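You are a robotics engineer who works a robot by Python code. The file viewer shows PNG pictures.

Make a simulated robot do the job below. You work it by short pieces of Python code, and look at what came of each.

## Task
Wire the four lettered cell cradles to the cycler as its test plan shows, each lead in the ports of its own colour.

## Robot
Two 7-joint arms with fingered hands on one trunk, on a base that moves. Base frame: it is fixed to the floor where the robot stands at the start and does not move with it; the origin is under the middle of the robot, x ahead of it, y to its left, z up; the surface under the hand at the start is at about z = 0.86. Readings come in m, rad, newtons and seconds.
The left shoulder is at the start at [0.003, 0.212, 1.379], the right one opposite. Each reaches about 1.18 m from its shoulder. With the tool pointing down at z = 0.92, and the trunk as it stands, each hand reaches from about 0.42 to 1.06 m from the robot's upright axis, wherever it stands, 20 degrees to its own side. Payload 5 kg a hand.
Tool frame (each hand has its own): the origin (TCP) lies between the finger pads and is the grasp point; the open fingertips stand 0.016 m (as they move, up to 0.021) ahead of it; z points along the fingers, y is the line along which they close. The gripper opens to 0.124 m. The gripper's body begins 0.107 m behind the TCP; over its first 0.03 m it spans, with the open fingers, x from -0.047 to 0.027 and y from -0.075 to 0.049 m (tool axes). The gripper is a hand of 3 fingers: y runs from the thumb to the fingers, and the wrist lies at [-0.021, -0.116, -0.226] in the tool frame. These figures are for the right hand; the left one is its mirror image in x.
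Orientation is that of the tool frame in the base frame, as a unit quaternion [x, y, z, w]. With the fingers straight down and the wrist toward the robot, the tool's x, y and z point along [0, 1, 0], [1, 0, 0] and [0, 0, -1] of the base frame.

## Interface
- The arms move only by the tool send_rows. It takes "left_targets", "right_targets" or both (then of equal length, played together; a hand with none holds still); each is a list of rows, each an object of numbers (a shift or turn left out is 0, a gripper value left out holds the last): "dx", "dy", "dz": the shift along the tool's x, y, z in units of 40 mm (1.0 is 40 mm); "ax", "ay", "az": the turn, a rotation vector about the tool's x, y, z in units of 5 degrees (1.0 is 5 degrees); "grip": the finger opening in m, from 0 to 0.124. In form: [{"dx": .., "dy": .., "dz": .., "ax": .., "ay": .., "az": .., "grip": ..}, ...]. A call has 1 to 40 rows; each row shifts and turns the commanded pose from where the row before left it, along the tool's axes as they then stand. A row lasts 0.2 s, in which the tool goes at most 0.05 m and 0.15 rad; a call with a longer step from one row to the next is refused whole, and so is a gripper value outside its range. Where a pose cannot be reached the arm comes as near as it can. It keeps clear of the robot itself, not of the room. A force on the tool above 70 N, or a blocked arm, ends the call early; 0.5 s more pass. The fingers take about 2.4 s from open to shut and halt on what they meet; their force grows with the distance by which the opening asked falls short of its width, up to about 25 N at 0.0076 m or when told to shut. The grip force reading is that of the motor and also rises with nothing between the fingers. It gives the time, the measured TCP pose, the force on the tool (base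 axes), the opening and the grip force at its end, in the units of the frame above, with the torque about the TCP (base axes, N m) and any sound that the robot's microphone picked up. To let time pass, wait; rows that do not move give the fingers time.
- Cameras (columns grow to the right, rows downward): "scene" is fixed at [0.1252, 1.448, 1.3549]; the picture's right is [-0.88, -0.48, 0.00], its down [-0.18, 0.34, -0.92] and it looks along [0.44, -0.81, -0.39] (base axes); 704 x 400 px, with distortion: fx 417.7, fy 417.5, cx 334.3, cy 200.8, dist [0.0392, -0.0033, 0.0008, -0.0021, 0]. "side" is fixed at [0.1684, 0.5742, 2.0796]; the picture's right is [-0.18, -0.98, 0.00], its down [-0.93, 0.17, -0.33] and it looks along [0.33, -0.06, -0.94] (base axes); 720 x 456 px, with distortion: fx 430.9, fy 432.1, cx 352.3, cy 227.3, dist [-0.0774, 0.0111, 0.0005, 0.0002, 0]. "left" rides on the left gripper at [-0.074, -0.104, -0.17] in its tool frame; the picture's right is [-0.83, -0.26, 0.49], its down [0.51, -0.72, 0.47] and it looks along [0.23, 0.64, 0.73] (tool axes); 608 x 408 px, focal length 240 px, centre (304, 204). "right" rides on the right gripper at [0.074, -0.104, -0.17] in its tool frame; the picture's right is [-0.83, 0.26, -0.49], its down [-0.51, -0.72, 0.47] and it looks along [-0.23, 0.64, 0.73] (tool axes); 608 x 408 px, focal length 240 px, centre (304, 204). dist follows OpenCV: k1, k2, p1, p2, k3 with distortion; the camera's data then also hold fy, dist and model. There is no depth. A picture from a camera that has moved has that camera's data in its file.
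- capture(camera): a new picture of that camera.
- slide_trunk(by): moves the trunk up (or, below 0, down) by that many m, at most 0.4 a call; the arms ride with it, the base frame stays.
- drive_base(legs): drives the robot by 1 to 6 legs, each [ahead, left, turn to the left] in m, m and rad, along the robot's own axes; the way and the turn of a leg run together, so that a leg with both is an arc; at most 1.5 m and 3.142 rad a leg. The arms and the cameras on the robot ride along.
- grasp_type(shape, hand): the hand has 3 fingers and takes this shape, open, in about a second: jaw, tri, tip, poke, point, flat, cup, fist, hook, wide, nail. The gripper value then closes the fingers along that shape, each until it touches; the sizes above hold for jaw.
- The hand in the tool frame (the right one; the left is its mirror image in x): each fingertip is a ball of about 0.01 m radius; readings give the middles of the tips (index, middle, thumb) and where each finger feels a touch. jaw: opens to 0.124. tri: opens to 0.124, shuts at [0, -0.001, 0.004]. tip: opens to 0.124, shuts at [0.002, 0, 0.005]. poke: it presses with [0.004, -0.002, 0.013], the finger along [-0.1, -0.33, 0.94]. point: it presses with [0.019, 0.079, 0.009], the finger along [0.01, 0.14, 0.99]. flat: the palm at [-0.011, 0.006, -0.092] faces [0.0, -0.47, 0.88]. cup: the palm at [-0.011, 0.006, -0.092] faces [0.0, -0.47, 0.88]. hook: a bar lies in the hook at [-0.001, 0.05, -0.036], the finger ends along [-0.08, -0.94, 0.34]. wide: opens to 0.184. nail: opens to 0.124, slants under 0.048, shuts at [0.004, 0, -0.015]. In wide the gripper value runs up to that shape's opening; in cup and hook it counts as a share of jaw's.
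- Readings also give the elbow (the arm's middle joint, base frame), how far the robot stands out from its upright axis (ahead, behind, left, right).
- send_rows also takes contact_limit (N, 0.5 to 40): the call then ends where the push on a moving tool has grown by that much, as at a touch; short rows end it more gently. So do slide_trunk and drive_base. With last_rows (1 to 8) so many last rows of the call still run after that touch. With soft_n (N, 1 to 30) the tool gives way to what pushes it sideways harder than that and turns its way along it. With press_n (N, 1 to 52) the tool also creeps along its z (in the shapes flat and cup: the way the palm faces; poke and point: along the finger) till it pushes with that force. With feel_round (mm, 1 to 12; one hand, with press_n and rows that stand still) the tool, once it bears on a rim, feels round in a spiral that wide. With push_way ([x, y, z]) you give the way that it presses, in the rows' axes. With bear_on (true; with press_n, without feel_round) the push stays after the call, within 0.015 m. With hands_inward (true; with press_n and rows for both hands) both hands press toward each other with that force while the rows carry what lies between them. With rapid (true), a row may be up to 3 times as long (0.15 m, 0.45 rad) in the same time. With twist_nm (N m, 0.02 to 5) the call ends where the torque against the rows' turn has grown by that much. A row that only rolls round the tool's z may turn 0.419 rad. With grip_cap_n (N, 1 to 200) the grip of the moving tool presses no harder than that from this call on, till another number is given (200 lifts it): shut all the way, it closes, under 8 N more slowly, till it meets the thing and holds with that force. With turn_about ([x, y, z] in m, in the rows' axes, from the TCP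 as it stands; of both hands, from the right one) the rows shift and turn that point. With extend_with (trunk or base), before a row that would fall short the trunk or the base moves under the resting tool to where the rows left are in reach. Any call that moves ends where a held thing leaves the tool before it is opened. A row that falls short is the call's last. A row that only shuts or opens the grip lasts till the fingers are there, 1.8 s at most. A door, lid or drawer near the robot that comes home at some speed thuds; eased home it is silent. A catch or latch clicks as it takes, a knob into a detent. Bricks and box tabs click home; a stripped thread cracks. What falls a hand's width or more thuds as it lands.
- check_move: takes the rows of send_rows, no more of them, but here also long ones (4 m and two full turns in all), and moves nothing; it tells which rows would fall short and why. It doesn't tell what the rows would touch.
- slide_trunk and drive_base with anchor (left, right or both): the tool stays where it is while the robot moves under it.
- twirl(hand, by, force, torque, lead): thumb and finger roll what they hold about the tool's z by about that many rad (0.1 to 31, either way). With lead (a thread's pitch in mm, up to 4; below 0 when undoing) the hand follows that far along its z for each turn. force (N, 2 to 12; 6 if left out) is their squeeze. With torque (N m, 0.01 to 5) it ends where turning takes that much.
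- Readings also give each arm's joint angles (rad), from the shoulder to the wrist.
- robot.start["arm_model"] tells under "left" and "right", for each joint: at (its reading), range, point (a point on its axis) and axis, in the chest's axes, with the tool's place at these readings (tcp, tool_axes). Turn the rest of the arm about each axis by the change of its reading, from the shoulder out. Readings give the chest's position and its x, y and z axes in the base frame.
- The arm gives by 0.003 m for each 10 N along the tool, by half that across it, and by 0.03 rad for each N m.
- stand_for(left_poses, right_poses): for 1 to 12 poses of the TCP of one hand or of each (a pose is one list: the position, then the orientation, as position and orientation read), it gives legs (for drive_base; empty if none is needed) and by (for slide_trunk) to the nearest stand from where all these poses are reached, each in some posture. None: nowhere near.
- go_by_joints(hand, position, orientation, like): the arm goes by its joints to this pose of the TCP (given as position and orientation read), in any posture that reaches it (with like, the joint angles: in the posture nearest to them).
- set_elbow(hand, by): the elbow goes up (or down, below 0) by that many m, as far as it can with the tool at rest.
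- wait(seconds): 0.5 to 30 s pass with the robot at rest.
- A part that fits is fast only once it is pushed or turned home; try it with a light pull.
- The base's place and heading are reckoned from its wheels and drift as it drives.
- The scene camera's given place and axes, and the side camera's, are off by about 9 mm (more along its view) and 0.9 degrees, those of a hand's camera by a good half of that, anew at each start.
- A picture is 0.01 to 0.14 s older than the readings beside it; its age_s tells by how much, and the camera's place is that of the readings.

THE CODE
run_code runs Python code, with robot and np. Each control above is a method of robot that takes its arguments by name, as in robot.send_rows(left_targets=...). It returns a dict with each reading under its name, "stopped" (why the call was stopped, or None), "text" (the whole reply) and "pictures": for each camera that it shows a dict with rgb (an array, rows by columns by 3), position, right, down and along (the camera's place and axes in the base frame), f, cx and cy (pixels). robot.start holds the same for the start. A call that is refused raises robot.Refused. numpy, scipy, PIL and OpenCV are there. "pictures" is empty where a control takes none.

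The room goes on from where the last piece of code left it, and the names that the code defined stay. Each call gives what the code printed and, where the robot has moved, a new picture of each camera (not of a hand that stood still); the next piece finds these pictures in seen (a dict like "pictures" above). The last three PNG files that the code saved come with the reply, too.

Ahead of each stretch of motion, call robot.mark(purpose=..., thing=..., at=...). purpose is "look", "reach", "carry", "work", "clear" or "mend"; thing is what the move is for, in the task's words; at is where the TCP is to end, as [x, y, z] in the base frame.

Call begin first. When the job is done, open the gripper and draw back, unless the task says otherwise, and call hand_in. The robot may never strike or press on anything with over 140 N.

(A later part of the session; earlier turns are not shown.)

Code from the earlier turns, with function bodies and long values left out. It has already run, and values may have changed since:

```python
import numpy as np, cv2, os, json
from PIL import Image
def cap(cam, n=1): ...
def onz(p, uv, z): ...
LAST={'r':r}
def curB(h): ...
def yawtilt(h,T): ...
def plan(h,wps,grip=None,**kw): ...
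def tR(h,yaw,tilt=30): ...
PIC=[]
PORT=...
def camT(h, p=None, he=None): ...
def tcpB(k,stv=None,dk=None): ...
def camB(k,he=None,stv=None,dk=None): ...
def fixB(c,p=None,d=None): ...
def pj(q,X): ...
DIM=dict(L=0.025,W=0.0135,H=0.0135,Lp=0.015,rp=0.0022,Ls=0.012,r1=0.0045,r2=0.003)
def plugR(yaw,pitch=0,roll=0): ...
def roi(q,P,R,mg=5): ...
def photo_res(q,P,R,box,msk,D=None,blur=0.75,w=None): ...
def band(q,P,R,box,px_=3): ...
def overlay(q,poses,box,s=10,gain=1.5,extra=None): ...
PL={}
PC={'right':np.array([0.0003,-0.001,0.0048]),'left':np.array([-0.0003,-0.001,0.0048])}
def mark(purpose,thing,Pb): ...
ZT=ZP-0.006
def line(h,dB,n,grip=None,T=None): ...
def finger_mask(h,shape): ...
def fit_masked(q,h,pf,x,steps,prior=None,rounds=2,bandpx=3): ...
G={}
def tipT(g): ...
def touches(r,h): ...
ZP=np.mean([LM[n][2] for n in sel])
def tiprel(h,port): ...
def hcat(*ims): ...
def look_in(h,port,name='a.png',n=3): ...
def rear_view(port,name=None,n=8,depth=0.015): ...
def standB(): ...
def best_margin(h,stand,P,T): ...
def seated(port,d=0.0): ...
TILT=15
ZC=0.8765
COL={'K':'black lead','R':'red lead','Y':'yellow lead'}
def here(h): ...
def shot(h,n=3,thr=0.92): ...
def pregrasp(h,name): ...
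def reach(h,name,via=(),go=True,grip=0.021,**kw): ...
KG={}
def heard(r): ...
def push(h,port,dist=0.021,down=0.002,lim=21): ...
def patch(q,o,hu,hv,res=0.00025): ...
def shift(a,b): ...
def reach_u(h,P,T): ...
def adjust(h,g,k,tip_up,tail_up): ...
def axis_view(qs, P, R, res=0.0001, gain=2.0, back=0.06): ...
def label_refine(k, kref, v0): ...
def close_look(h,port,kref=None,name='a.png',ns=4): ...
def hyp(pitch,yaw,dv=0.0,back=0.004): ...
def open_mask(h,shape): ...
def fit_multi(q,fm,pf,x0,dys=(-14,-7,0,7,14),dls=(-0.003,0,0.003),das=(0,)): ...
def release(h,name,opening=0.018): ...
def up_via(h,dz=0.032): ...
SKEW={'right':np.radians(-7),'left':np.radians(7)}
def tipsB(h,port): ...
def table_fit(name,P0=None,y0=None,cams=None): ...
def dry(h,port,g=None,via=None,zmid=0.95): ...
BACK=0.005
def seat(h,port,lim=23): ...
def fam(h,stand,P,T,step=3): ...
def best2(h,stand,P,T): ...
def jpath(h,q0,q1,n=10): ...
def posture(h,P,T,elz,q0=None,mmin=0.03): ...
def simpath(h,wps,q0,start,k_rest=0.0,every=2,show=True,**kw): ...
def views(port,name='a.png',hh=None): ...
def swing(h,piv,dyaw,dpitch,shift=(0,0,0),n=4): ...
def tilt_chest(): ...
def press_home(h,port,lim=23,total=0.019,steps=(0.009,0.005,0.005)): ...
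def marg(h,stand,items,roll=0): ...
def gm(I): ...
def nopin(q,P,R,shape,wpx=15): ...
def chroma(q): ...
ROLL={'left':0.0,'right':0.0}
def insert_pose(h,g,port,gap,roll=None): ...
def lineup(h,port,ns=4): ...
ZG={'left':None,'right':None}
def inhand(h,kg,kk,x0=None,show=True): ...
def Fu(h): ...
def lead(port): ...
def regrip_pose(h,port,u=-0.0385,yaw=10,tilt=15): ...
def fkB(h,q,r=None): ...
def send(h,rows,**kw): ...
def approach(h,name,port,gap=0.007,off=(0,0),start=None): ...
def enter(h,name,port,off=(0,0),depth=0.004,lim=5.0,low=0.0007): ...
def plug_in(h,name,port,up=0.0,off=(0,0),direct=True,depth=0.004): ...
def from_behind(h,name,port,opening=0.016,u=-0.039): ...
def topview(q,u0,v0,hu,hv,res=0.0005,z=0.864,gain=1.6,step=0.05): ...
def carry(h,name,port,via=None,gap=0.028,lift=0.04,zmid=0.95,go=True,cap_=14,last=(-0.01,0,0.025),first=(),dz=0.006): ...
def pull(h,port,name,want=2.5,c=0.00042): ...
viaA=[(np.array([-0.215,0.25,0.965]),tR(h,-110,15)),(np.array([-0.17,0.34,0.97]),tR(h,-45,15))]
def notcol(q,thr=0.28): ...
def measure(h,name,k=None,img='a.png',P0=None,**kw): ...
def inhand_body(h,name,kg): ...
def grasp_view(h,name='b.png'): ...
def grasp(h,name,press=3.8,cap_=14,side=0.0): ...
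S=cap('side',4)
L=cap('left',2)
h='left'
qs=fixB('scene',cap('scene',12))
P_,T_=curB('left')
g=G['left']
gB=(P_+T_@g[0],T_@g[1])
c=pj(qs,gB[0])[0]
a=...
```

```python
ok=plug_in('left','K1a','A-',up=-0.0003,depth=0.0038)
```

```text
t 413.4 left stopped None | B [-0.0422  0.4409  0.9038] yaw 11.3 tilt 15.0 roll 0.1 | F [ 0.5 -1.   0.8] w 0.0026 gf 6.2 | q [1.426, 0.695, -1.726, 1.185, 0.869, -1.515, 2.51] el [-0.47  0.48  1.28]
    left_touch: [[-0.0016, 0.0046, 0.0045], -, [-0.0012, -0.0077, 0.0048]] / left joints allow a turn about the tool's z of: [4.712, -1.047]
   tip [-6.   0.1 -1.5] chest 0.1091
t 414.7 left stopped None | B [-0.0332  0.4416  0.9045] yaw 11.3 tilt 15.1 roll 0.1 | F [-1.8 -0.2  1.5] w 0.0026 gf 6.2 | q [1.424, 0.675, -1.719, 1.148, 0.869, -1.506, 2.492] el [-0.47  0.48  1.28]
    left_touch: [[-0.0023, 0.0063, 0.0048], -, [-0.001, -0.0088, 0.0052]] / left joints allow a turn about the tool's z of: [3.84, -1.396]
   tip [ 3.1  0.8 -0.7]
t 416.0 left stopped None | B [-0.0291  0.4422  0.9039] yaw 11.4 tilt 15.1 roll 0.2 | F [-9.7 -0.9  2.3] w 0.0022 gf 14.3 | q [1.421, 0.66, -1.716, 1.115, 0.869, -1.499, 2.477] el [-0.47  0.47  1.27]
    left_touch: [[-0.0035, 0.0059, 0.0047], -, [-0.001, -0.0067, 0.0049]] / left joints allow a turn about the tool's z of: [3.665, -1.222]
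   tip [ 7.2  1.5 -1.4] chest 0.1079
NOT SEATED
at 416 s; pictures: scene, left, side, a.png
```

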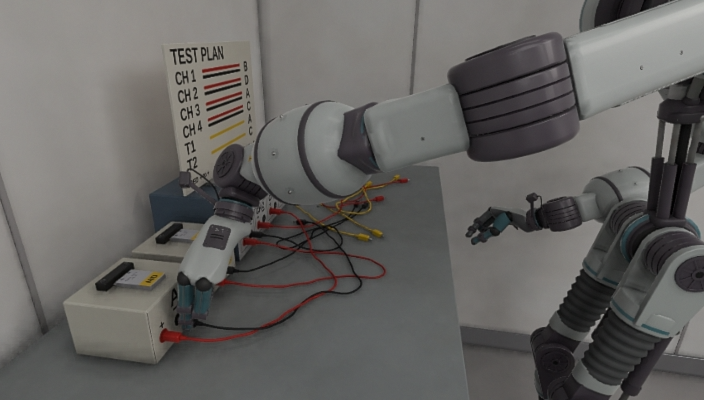

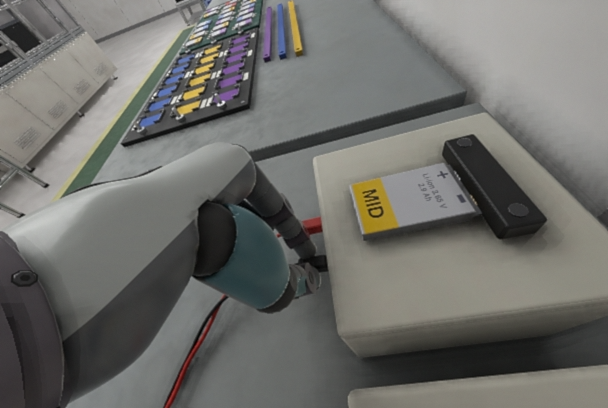

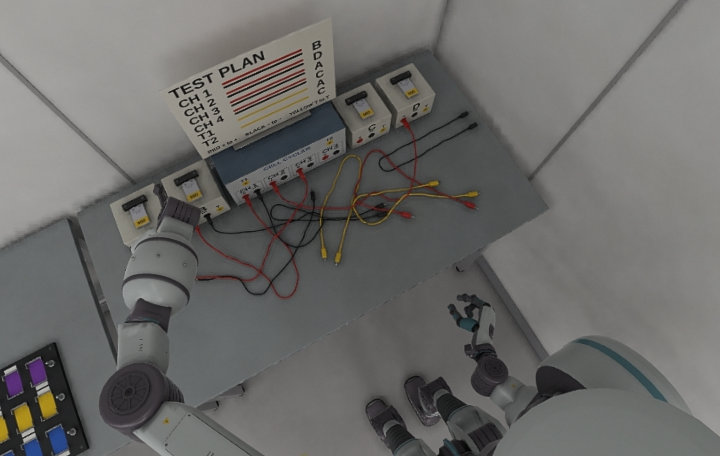

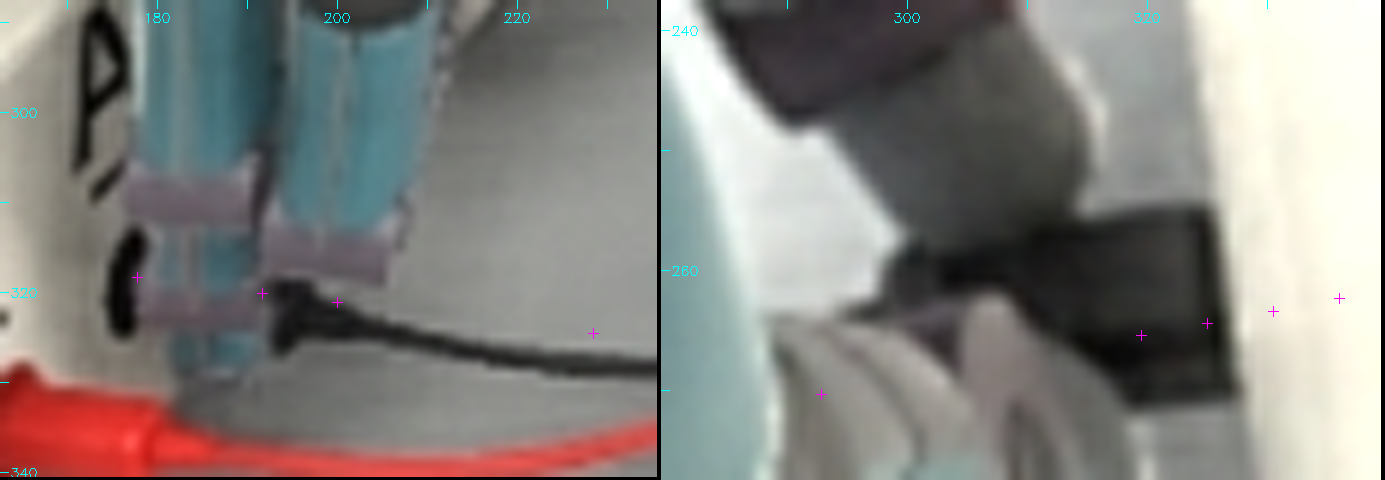

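```python
h='left'; port='A-'; name='K1a'
print(lead(port))
r=send(h,line(h,[0.0,-0.0022,0.0003],1)+line(h,[0.0025,-0.0004,0],2)+[{}]); print('   tip',tiprel(h,port),'chest %.4f'%tilt_chest())
views(port,hh=h)
```

```text
-0.0017926147479201343
t 417.1 left stopped None | B [-0.024   0.4388  0.9046] yaw 11.6 tilt 14.9 roll 0.1 | F [-8.9  0.7  4.2] w 0.0015 gf 14.5 | q [1.421, 0.651, -1.712, 1.105, 0.869, -1.503, 2.475] el [-0.47  0.46  1.27]
    left_touch: [[-0.0017, 0.0062, 0.0064], -, [0.0002, -0.0057, 0.0051]] / left joints allow a turn about the tool's z of: [3.665, -1.047]
   tip [12.2 -1.8 -0.7] chest 0.1079
at 417 s; pictures: scene, left, side, a.png
```

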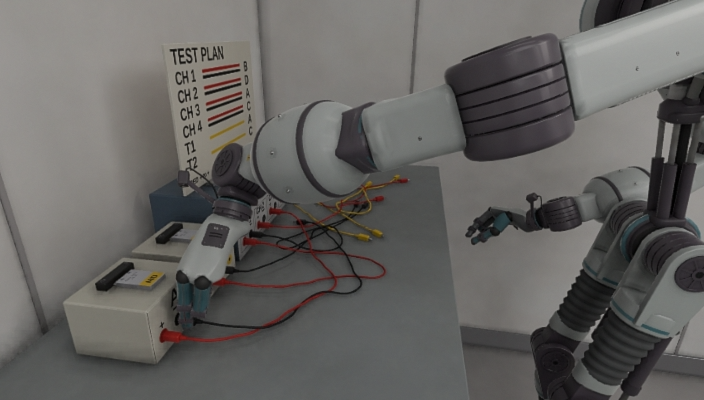

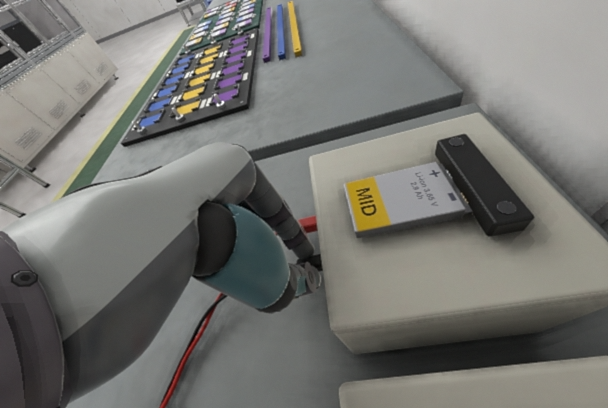

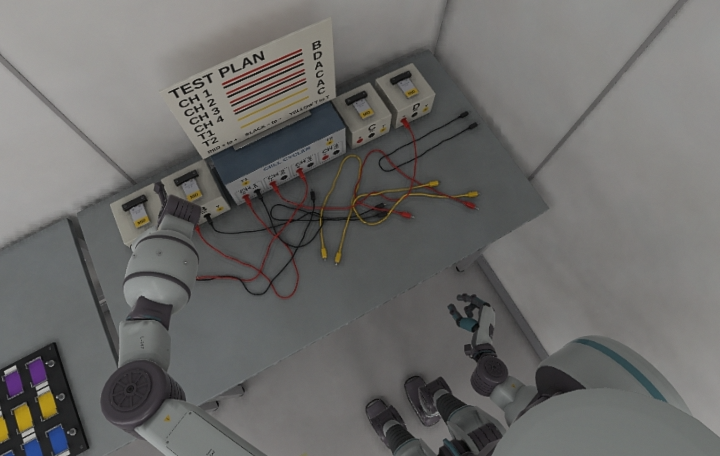

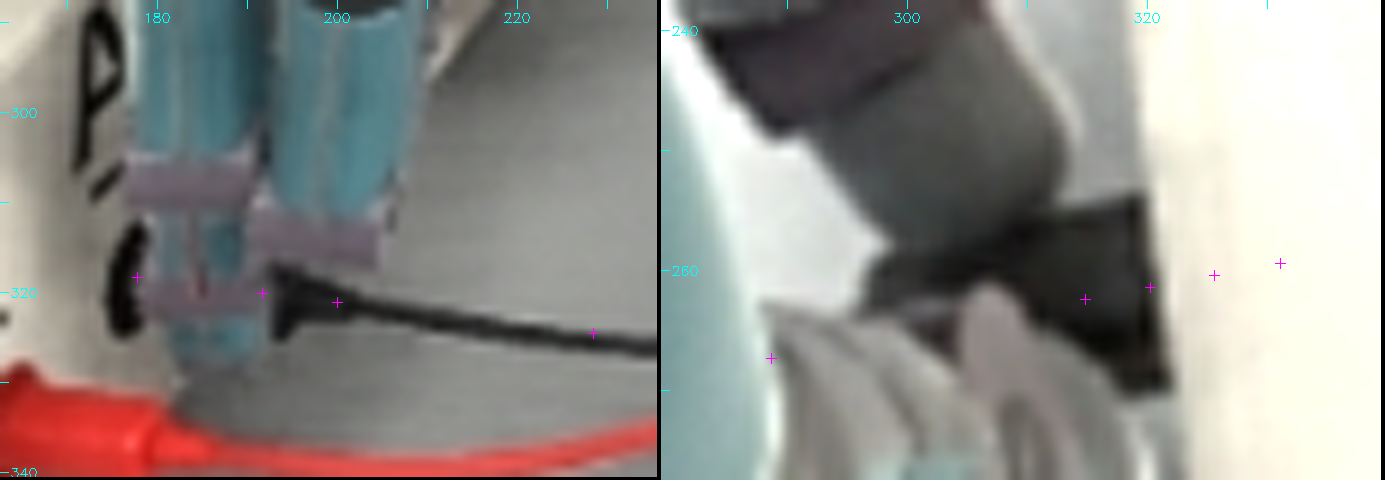

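```python
r=send(h,line(h,[0.013,lead(port)*0.4,-0.0006],7),contact_limit=26+min(Fu(h),0),grip_cap_n=22); print('   tip',tiprel(h,port),'fingers',tipsB(h,port).tolist(),'chest %.4f'%tilt_chest()); ok='snap' in heard(r)
if ok: ok=pull(h,port,name)
print(ok)
if not ok: views(port,hh=h)
```

```text
t 418.9 left stopped None | B [-0.0174  0.4405  0.905 ] yaw 11.7 tilt 14.8 roll 0.1 | F [-16.8   0.8   2.2] w 0.0027 gf 21.6 | q [1.417, 0.625, -1.703, 1.052, 0.873, -1.494, 2.452] el [-0.46  0.45  1.27]
    left_touch: [[-0.0039, 0.0066, 0.0065], -, [0.0036, -0.0047, 0.0022]] / left joints allow a turn about the tool's z of: [3.491, -0.873] / heard: snap
   tip [18.8  0.  -0.4] fingers [[-12.9, 14.7, 8.1], [-20.3, -13.1, 8.0]] chest 0.1072
t 420.0 left stopped None | B [-0.0178  0.4402  0.9049] yaw 11.6 tilt 15.3 roll 0.0 | F [-0.3  1.3  3.3] w 0.0012 gf 22.1 | q [1.431, 0.637, -1.726, 1.079, 0.88, -1.489, 2.47] el [-0.46  0.46  1.27]
    left_touch: [[-0.0014, 0.0058, 0.0055], -, [0.0037, -0.005, 0.003]] / left joints allow a turn about the tool's z of: [3.665, -1.047]
   pull -0.3 N
t 420.8 left stopped None | B [-0.0175  0.4391  0.904 ] yaw 11.4 tilt 15.4 roll 0.0 | F [7.7 4.  3.1] w 0.0007 gf 22.4 | q [1.431, 0.642, -1.724, 1.089, 0.876, -1.489, 2.475] el [-0.46  0.46  1.28]
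    left_touch: [[-0.0023, 0.006, 0.0062], -, [0.0038, -0.0055, 0.0044]] / left joints allow a turn about the tool's z of: [3.665, -1.047]
   pull 7.7 N
True
at 421 s; pictures: scene, left, side
```

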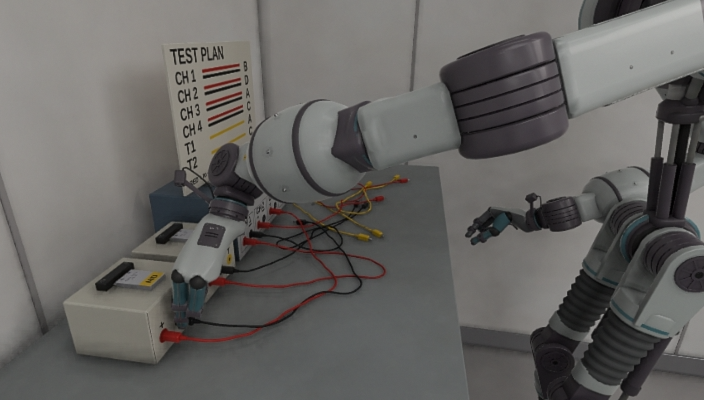

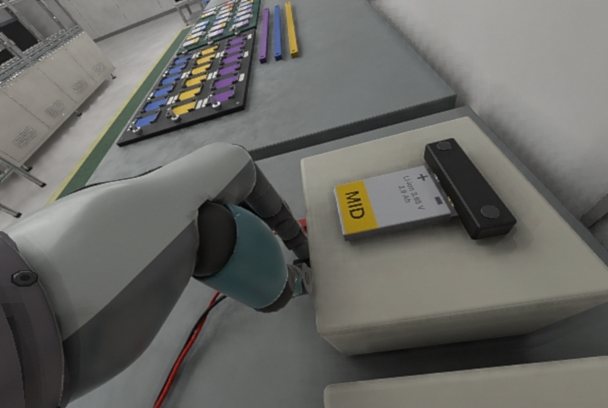

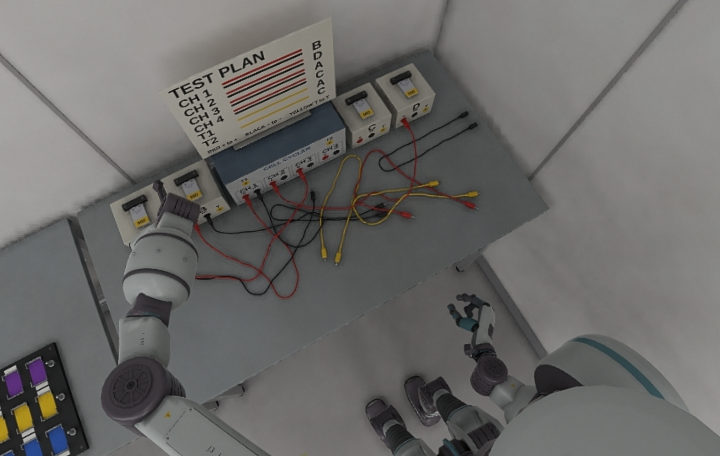

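```python
qs=fixB('side',cap('side',12)); qc=fixB('scene',cap('scene',12))
table_fit('K1b',P0=[-0.083,-0.025,ZP],y0=np.radians(-20),cams=[qs])
a=topview(qs,-0.12,0.0,0.12,0.12,0.0003,ZP,2.0,0.02)
Image.fromarray(a).save('a.png')
a=topview(qs,-0.2,-0.05,0.22,0.62,0.0008,ZP,1.8,0.05)
Image.fromarray(a).save('b.png')
```

```text
K1b [-0.0869 -0.0256  0.8655] -20.3 rms 5.8
at 421 s; pictures: a.png, b.png
```

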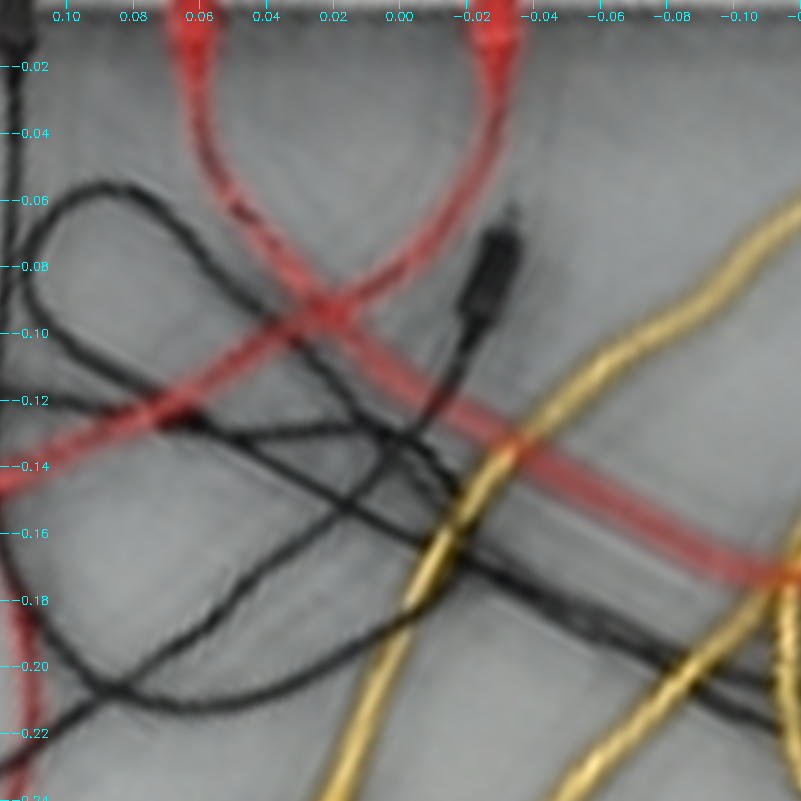

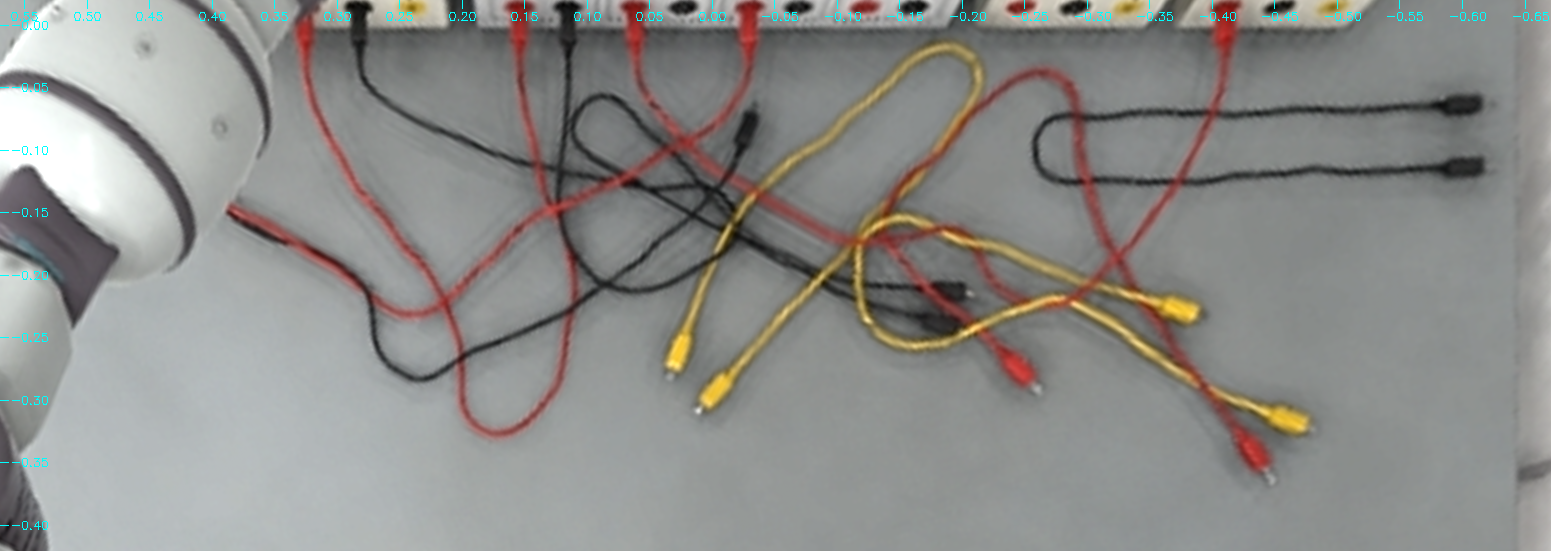

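```python
qc=fixB('scene',cap('scene',16)); P,y=PL['K1b'][:2]; c=pj(qc,P)[0]; print(c)
a=overlay(qc,[(P,plugR(y))],(c[0]-35,c[1]-22,c[0]+35,c[1]+22),12,gain=2.2)
b=overlay(qc,[],(c[0]-35,c[1]-22,c[0]+35,c[1]+22),12,gain=2.2)
Image.fromarray(np.vstack([a,b])).save('a.png')
Pp_,Tg,Pg=pregrasp('left','K1b'); print(Pp_,yawtilt('left',Tg), curB('left')[0])
```

```text
[301.50659899 222.63848601]
[-0.10246026 -0.02151909  0.91185103] (np.float64(-0.1978021300761297), np.float64(0.2617993877991494), np.float64(0.0)) [-0.0174974   0.43907395  0.90401224]
at 421 s; pictures: a.png
```

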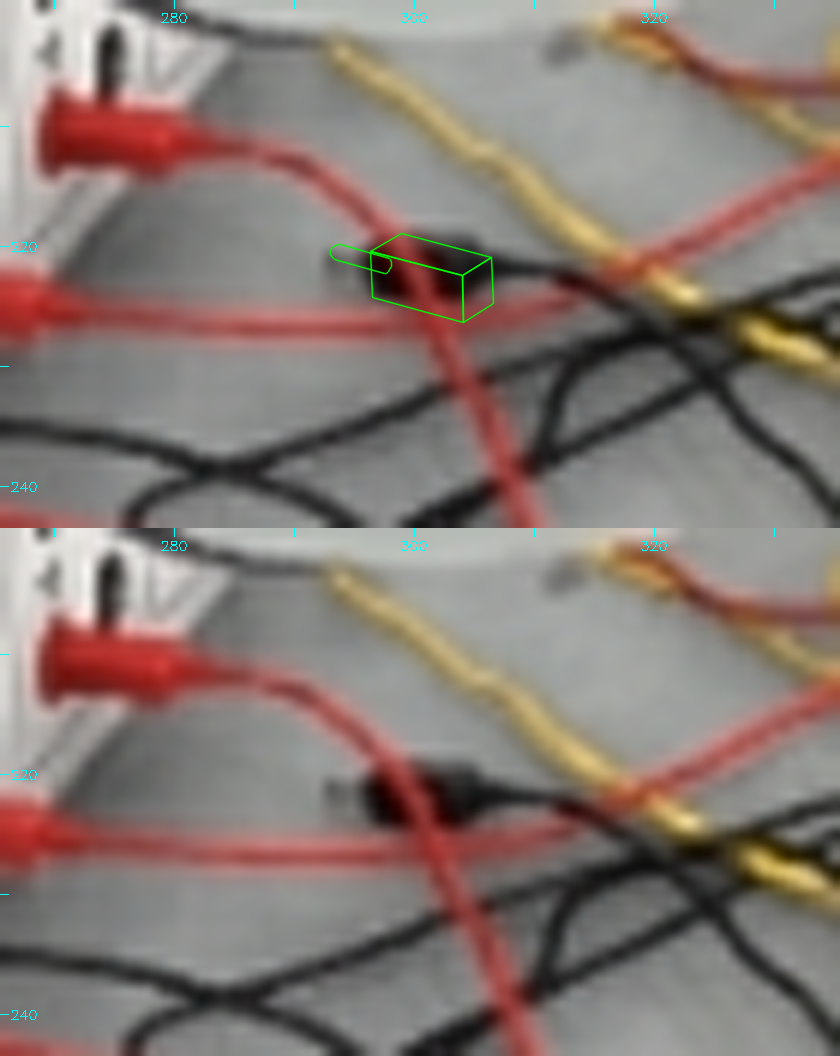

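```python
print(PC,ZC,ZT,ZP,BACK,TILT,SKEW)
PITCH={'left':0.0,'right':0.0}
def zrest(p):
    p=abs(p); return ZP+max(0.00575*(np.cos(p)-1)+0.0125*np.sin(p), 0.002-0.00575+0.0275*np.sin(p))
def inhand(h,kg,kk,x0=None,show=True):
    Pg_,Tg_=tcpB(kg); Pg_=Pg_.copy(); p=PITCH[h]
    if ZG[h] is not None: Pg_[2]=ZG[h]
    q=camT(h,kk['p']); y0=yawtilt(h,Tg_)[0]-SKEW[h]; c=Pg_+Tg_@PC[h]
    pf=lambda x:(Tg_.T@(np.r_[x[:2],zrest(p)]-Pg_),Tg_.T@plugR(x[2],p))
    fm=finger_mask(h,q['rgb'].shape); xs=np.r_[c[:2]+BACK*np.array([np.cos(y0),np.sin(y0)]),y0] if x0 is None else x0
    P0,R0=pf(xs); b=roi(q,P0,R0,10); mk=band(q,P0,R0,b,7)&fm[b[1]:b[3],b[0]:b[2]]; n=np.array([-np.sin(y0),np.cos(y0),0]); cand=[]
    for dl in(0,-0.002,0.002):
        for dy in(0,-0.1,0.1) if dl==0 else (0,):
            x_,rm,sd=fit_masked(q,h,pf,xs+n*dl+[0,0,dy],[3e-4,3e-4,0.02],rounds=3)
            cand.append((np.sqrt(np.mean(photo_res(q,*pf(x_),b,mk,blur=0.85)**2)),x_,rm))
    sc,x_,rm=min(cand,key=lambda c:c[0])
    g=pf(x_); print('   in hand',g[0].round(4),'skew %.1f'%np.degrees(x_[2]-yawtilt(h,Tg_)[0]),'tip',tipT(g).round(4),'rms %.1f'%rm,np.round([c[0] for c in cand],1),'tcp z at grasp %.4f'%Pg_[2])
    return g
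def measureP(h,name,k=None,p=0.0,img='a.png',P0=None,**kw):
    k=k or shot(h); q=camB(k); P,y=PL[name][:2] if P0 is None else P0; pf=lambda x:(np.r_[x[:2],zrest(p)],plugR(x[2],p))
    x,rm=fit_multi(q,open_mask(h,q['rgb'].shape)&notcol(q),pf,np.r_[P[:2],y],das=(-0.003,0,0.003),**kw)
    PL[name]=(np.r_[x[:2],ZP],x[2],rm)
    print('   ',name,PL[name][0].round(4),'yaw %.1f'%np.degrees(x[2]),'rms %.1f'%rm,'moved',((PL[name][0]-P)*1e3).round(1),'%.1f'%np.degrees(x[2]-y))
    c=pj(q,PL[name][0])[0]
    if img: Image.fromarray(overlay(q,[pf(x)],(c[0]-45,c[1]-32,c[0]+45,c[1]+32),9,gain=1.7)).save(img)
    return k
ims=[]
for p in (-10,-14,-18):
    p=np.radians(p); Pq=np.r_[P[:2]+[0.0015,-0.0005],zrest(p)]
    ims.append(overlay(qc,[(Pq,plugR(y,p))],(c[0]-20,c[1]-10,c[0]+20,c[1]+10),16,gain=2.2))
Image.fromarray(np.vstack(ims)).save('a.png')
Pc_,Tc_=curB('left'); q0=LAST['r']['left_joints'] if 'left_joints' in LAST['r'] else None; print([k_ for k_ in LAST['r']])
```

```text
{'right': array([ 0.0015, -0.001 ,  0.004 ]), 'left': array([-0.0015, -0.001 ,  0.004 ])} 0.8765 0.8586641151550024 0.86552027410626 0.005 15 {'right': np.float64(-0.15707963267948966), 'left': np.float64(0.15707963267948966)}
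['stopped', 'text', 't', 'left_position', 'left_orientation', 'left_force', 'left_mean force', 'left_moment', 'left_grip_width', 'left_grasp_force', 'left_shape', 'left_fingertips', 'left_touch', 'left_joint angles', 'left_elbow', 'right_position', 'right_orientation', 'right_force', 'right_mean force', 'right_moment', 'right_grip_width', 'right_grasp_force', 'right_shape', 'right_fingertips', 'right_joint angles', 'right_elbow', "left joints allow a turn about the tool's z of", 'trunk travel left (down, up)', 'robot x, y, heading', 'stands out', 'chest position', 'chest axes', 'pictures']
at 421 s; pictures: a.png
```

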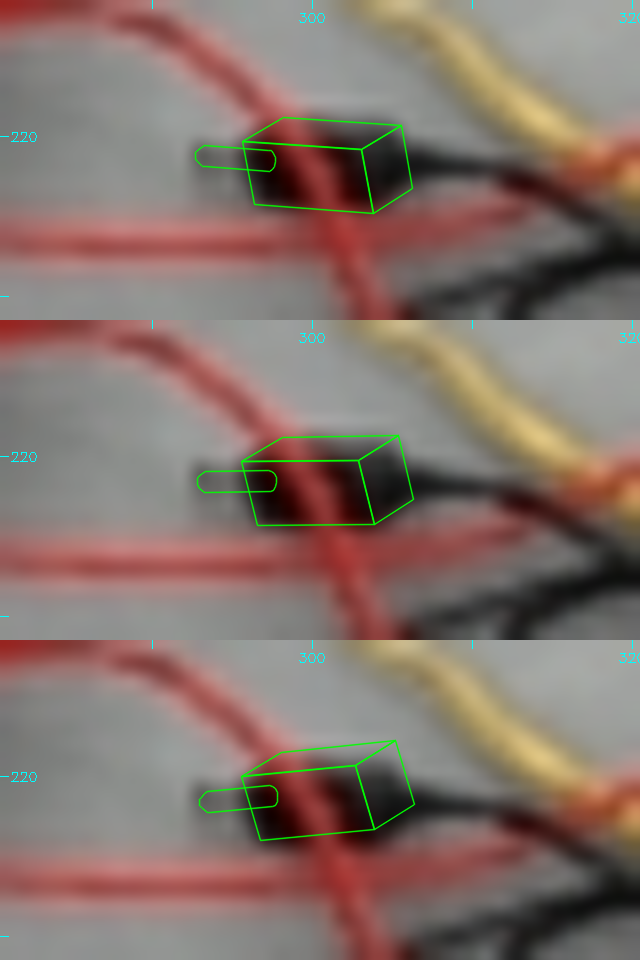

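```python
h='left'; PITCH[h]=np.radians(-12); TILT=5; ROLL[h]=np.radians(-12)
PL['K1b']=(np.r_[P[:2]+[0.001,0],ZP],y,0)
Pp_,Tg,Pg=pregrasp(h,'K1b'); Pc_,Tc_=curB(h)
via=up_via(h)+[(np.array([-0.085,0.36,0.955]),tR(h,6,12)),(np.array([-0.108,0.03,0.95]),Tg)]
gq=(Tg.T@(np.r_[PL['K1b'][0][:2],zrest(PITCH[h])]-Pg),Tg.T@plugR(y,PITCH[h]))
Pi,Ti=insert_pose(h,gq,'3-',0.028); print(Pi,np.degrees(yawtilt(h,Ti)))
o=simpath(h,via+[(Pp_+[0,0,0.02],Tg),(Pp_,Tg),(Pg,Tg),(Pg+[0,0,0.04],Tg),(Pi,Ti),(Pi+[0.05,0,0],Ti)],LAST['r']['left_joint angles'],(Pc_,Tc_),every=3,rad=0.02)
print(robot.check_move(left_targets=plan(h,via+[(Pp_+[0,0,0.02],Tg),(Pp_,Tg),(Pg,Tg),(Pg+[0,0,0.04],Tg),(Pi,Ti),(Pi+[0.05,0,0],Ti)],rad=0.02))['text'])
print(curB('right')[0])
```

```text
[-0.06483389 -0.06186615  0.90385976] [  9.0623902   15.39811344 -13.71932182]
    [ 1.48  0.72 -1.72  1.31  0.89 -1.6   2.52] [-0.47  0.5   1.3 ] 0.41
    [ 1.5   0.67 -1.72  1.49  0.91 -1.72  2.57] [-0.45  0.48  1.3 ] 0.29
    [ 1.49  0.52 -1.72  1.49  0.94 -1.78  2.58] [-0.42  0.41  1.29] 0.23
    [ 1.49  0.34 -1.72  1.42  0.97 -1.82  2.56] [-0.39  0.33  1.28] 0.19
    [ 1.44  0.14 -1.73  1.21  0.96 -1.79  2.53] [-0.38  0.24  1.26] 0.22
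    [ 1.43  0.12 -1.69  1.18  0.96 -1.77  2.63] [-0.38  0.23  1.25] 0.24
    [ 1.37  0.09 -1.6   1.08  0.96 -1.69  2.86] [-0.38  0.21  1.23] 0.14
    [ 1.39  0.01 -1.59  0.87  0.96 -1.62  2.76] [-0.38  0.18  1.24] 0.24
every row is in reach
left fingertips at the last pose, as now bent (base frame): [[0.779, 0.615, 0.896], [0.748, 0.6, 0.969], [0.783, 0.59, 0.903]]
[-0.56717279 -0.26600332  0.75311224]
at 421 s; pictures: scene, side
```

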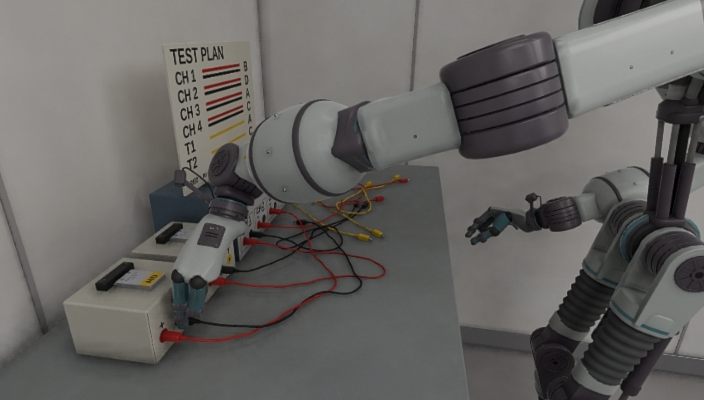

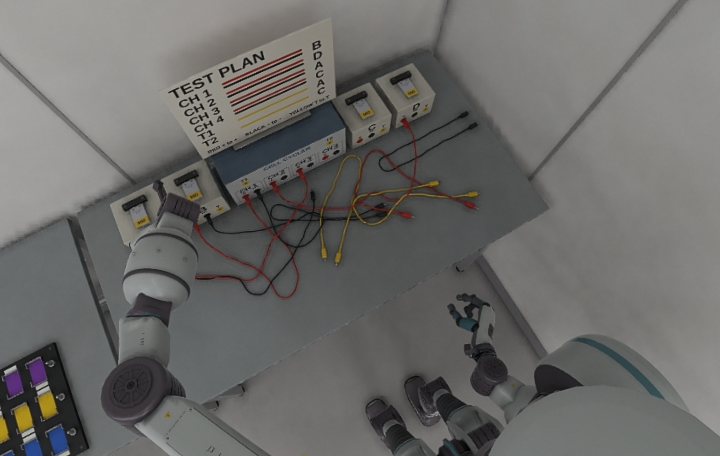

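```python
release(h,'K1a',0.016)
Pp_,Tg,Pg=pregrasp(h,'K1b')
via=up_via(h)+[(np.array([-0.085,0.36,0.955]),tR(h,6,12)),(np.array([-0.108,0.03,0.95]),Tg)]
rows=plan(h,via+[(Pp_+[0,0,0.02],Tg),(Pp_,Tg)],grip=0.018,start=here(h),rad=0.02)
mark('reach',COL['K'],Pg); r=send(h,rows)
k=measureP(h,'K1b',p=PITCH[h])
```

```text
t 424.2 left stopped None | B [-0.0151  0.4395  0.9151] yaw 11.3 tilt 14.9 roll 0.1 | F [-1.1 -0.4  0. ] w 0.0147 gf 0.0 | q [1.442, 0.641, -1.716, 1.082, 0.881, -1.501, 2.454] el [-0.46  0.46  1.28]
    left joints allow a turn about the tool's z of: [3.665, -1.047]
t 428.8 left stopped None | B [-0.0988 -0.0226  0.9018] yaw -11.1 tilt 5.2 roll -0.1 | F [-0.9  0.4 -0.6] w 0.0161 gf 0.0 | q [1.414, 0.133, -1.723, 1.19, 0.934, -1.773, 2.522] el [-0.39  0.23  1.25]
    left joints allow a turn about the tool's z of: [2.269, -0.873]
   refine n=6 [ 1.2 -0.2  0.2  0.6 -0.5 -0.3] rms px 0.11
    K1b [-0.0849 -0.0291  0.8655] yaw -26.0 rms 6.5 moved [ 1.  -3.5  0. ] -5.7
at 429 s; pictures: scene, right, left, side, a.png
```

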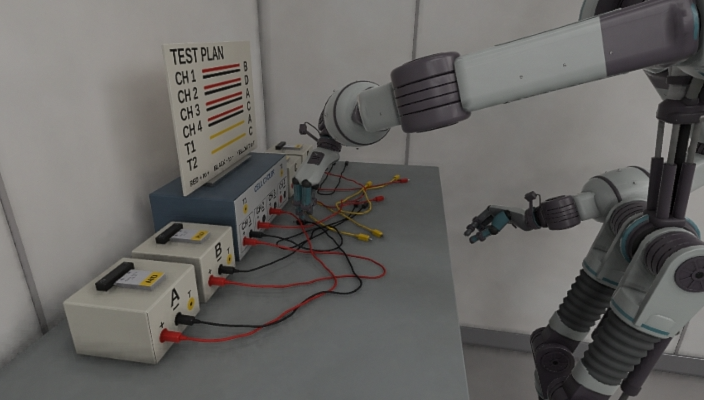

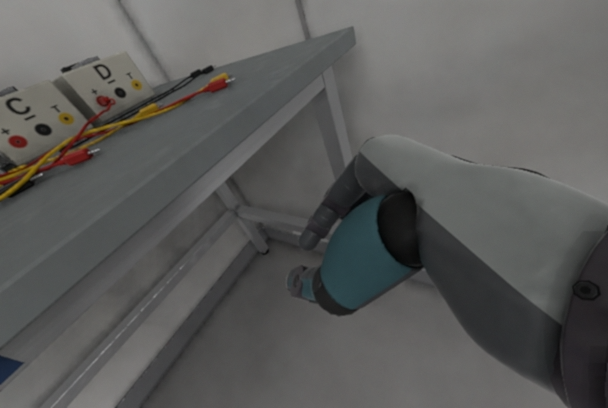

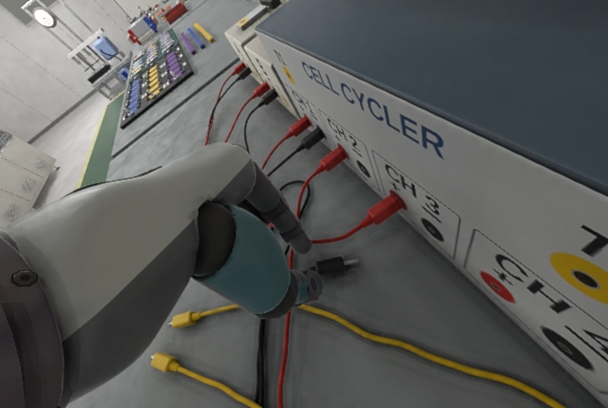

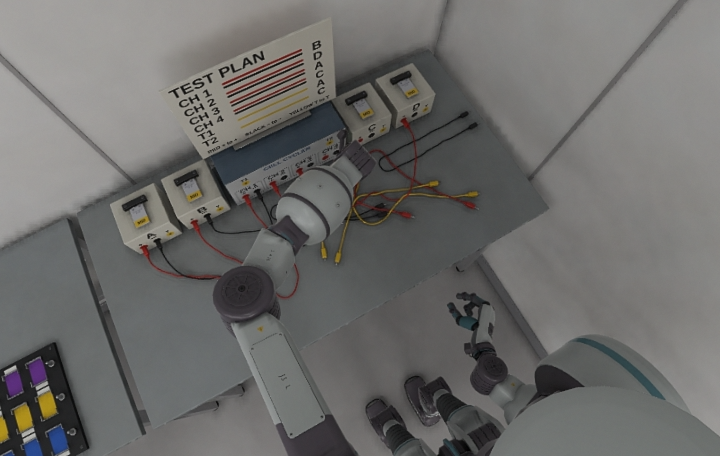

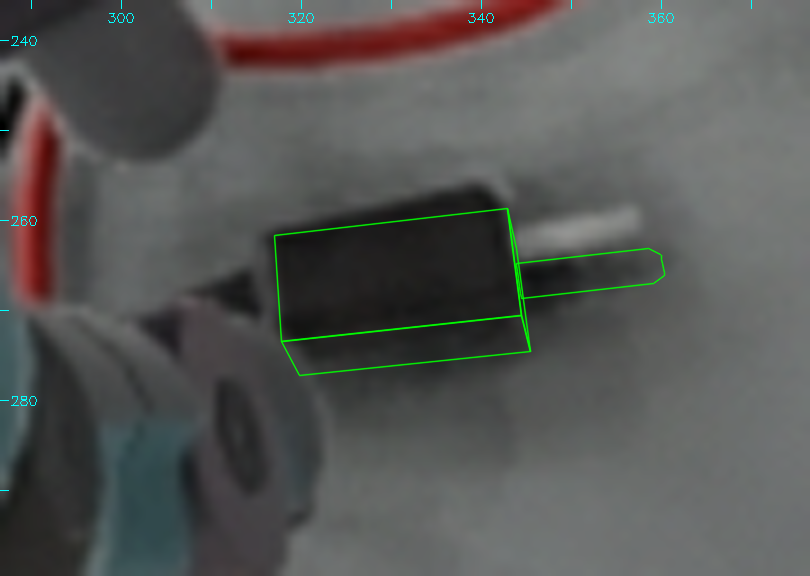

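```python
print(DIM)
def ptfit(q,tip,tail,p=0.0,dt=0.0125):
    z=zrest(p); A=np.ravel(onz(q,tip,z+0.0275*np.sin(p))); B=np.ravel(onz(q,tail,z-dt*np.sin(p))); e=(A-B)[:2]; L=np.linalg.norm(e); e/=L
    print('   length %.1f'%(L*1e3/np.cos(p))); return np.r_[A[:2]-e*0.0275*np.cos(p),ZP],np.arctan2(e[1],e[0])
q=camB(k); P,y=ptfit(q,(357.7,259.5),(303,272.0),PITCH[h],dt=0.026); print(P,np.degrees(y))
c=pj(q,P)[0]; Image.fromarray(overlay(q,[(np.r_[P[:2],zrest(PITCH[h])],plugR(y,PITCH[h]))],(c[0]-45,c[1]-32,c[0]+45,c[1]+32),9,gain=2.2)).save('a.png')
```

```text
{'L': 0.025, 'W': 0.0115, 'H': 0.0115, 'Lp': 0.015, 'rp': 0.0018, 'Ls': 0.011, 'r1': 0.004, 'r2': 0.0032}
   length 54.5
[-0.08492737 -0.02634708  0.86552027] -19.161258514007542
at 429 s; pictures: a.png
```

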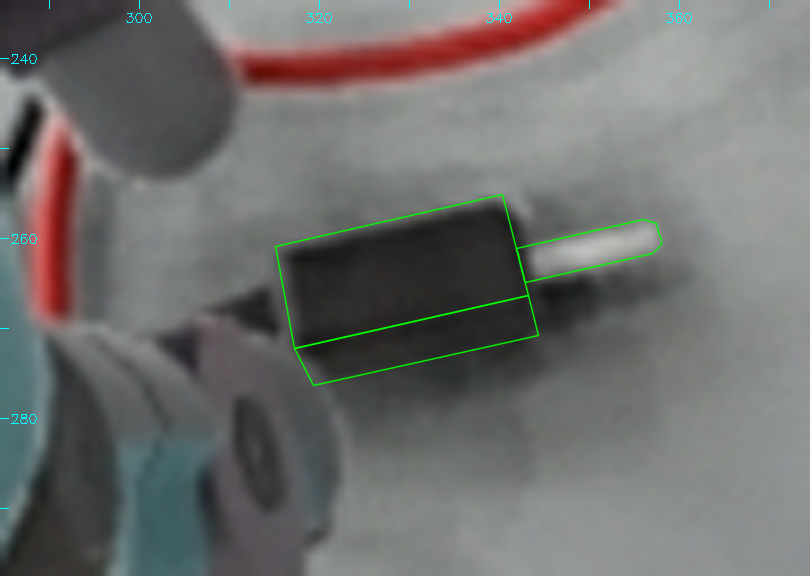

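```python
PL['K1b']=(P,y,0)
ok=grasp(h,'K1b',side=-0.0008); print(ok)
qc=fixB('scene',cap('scene',12)); P_,T_=curB(h); g=G[h]; gB=(P_+T_@g[0],T_@g[1]); c=pj(qc,gB[0])[0]
Image.fromarray(np.vstack([overlay(qc,x_,(c[0]-24,c[1]-12,c[0]+24,c[1]+10),16,gain=2.2) for x_ in([gB],[])])).save('a.png')
```

```text
t 429.9 left stopped None | B [-0.0893 -0.0255  0.8808] yaw -10.4 tilt 5.2 roll -0.2 | F [0.4 0.1 0.6] w 0.016 gf 0.1 | q [1.4, 0.099, -1.74, 1.114, 0.934, -1.737, 2.512] el [-0.39  0.22  1.24]
    left joints allow a turn about the tool's z of: [2.269, -0.873]
t 432.5 left stopped None | B [-0.091  -0.025   0.8764] yaw -10.2 tilt 5.4 roll -0.1 | F [-1.6  0.5  3.5] w 0.0052 gf 14.0 | q [1.393, 0.098, -1.742, 1.108, 0.929, -1.733, 2.515] el [-0.39  0.22  1.23]
    left_touch: [[-0.0032, 0.0096, 0.0078], -, [-0.0011, -0.0052, 0.0036]] / left joints allow a turn about the tool's z of: [2.269, -1.047]
   tips [-0.0028, 0.0152, 0.0066] [0.0001, -0.0138, 0.0033] mid [0.0119, -0.0042, -0.0692] | tip z [np.float64(0.8701), np.float64(0.8731)] touch z [np.float64(0.8689), None, np.float64(0.8729)]
   refine n=5 [ 0.  -0.1 -0.8  0.7 -0.3  0.5] rms px 0.04
   in hand [-0.0084  0.0005  0.0097] skew -8.8 tip [-0.0344 -0.0037  0.0179] rms 6.1 [8.6 8.6 6.2 8.7 6.2] tcp z at grasp 0.8769
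True
at 433 s; pictures: scene, left, side, b.png, a.png
```

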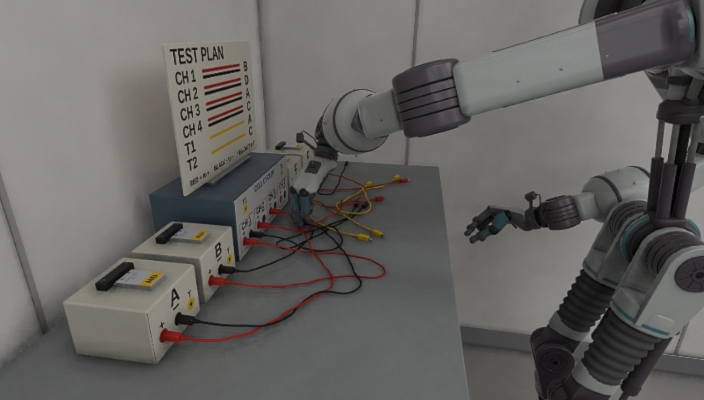

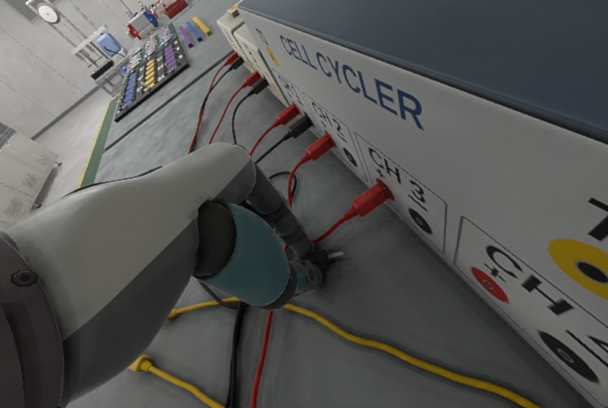

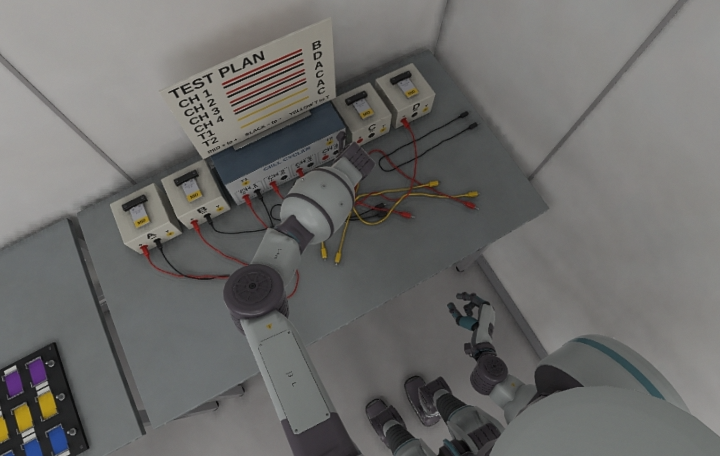

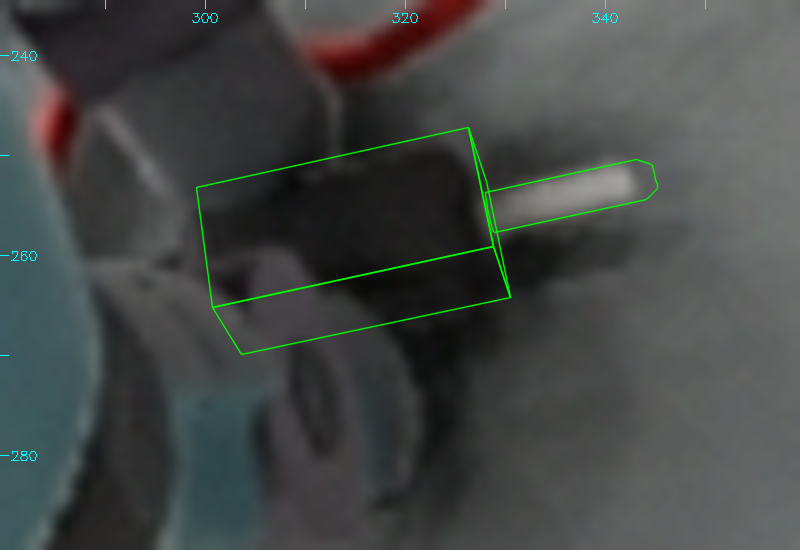

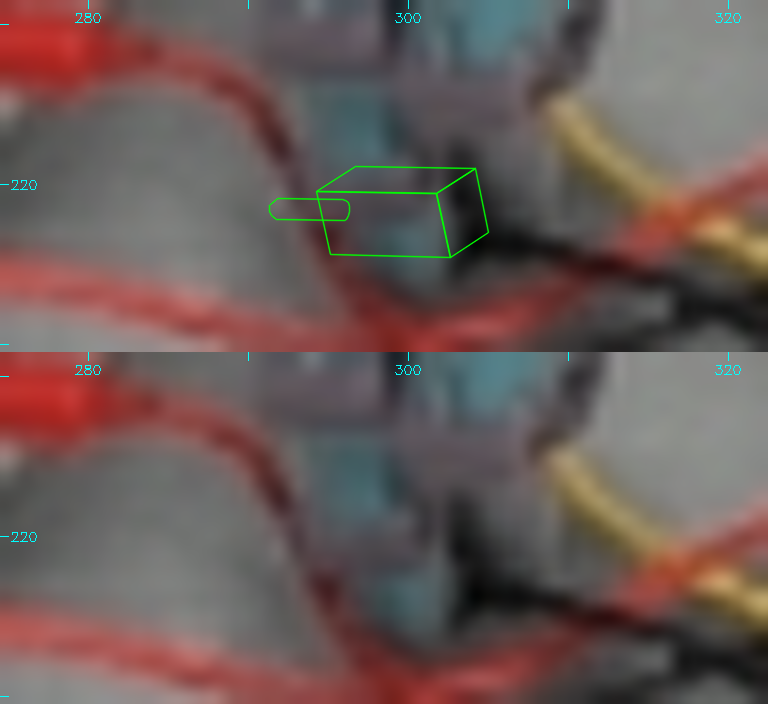

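```python
q=camB(KG[h]); ims=[]; ims2=[]
for p in (0,-3,-6):
    p=np.radians(p); PITCH[h]=p; g=inhand(h,KG[h],KG[h]); P_,T_=tcpB(KG[h]); gB=(P_+T_@g[0],T_@g[1])
    ims.append(overlay(qc,[gB],(c[0]-20,c[1]-10,c[0]+24,c[1]+10),14,gain=2.2,extra=[(gB[0]-gB[1][:,0]*d)[None] for d in(0.022,0.03)]))
    ims2.append(overlay(q,[gB],(290,243,352,271),10,gain=2.4))
Image.fromarray(hcat(np.vstack(ims),np.vstack(ims2))).save('a.png')
```

```text
in hand [-0.0085  0.0017  0.0122] skew -15.0 tip [-0.035  -0.0054  0.0147] rms 6.2 [6.2 8.6 6.2 8.6 6.2] tcp z at grasp 0.8769
   in hand [-0.0085  0.0016  0.0116] skew -14.0 tip [-0.0349 -0.005   0.0155] rms 6.2 [6.2 8.6 6.3 8.6 6.2] tcp z at grasp 0.8769
   in hand [-0.0084  0.0012  0.0109] skew -11.9 tip [-0.0348 -0.0045  0.0163] rms 6.2 [8.6 8.7 6.3 8.7 6.3] tcp z at grasp 0.8769
at 433 s; pictures: a.png
```

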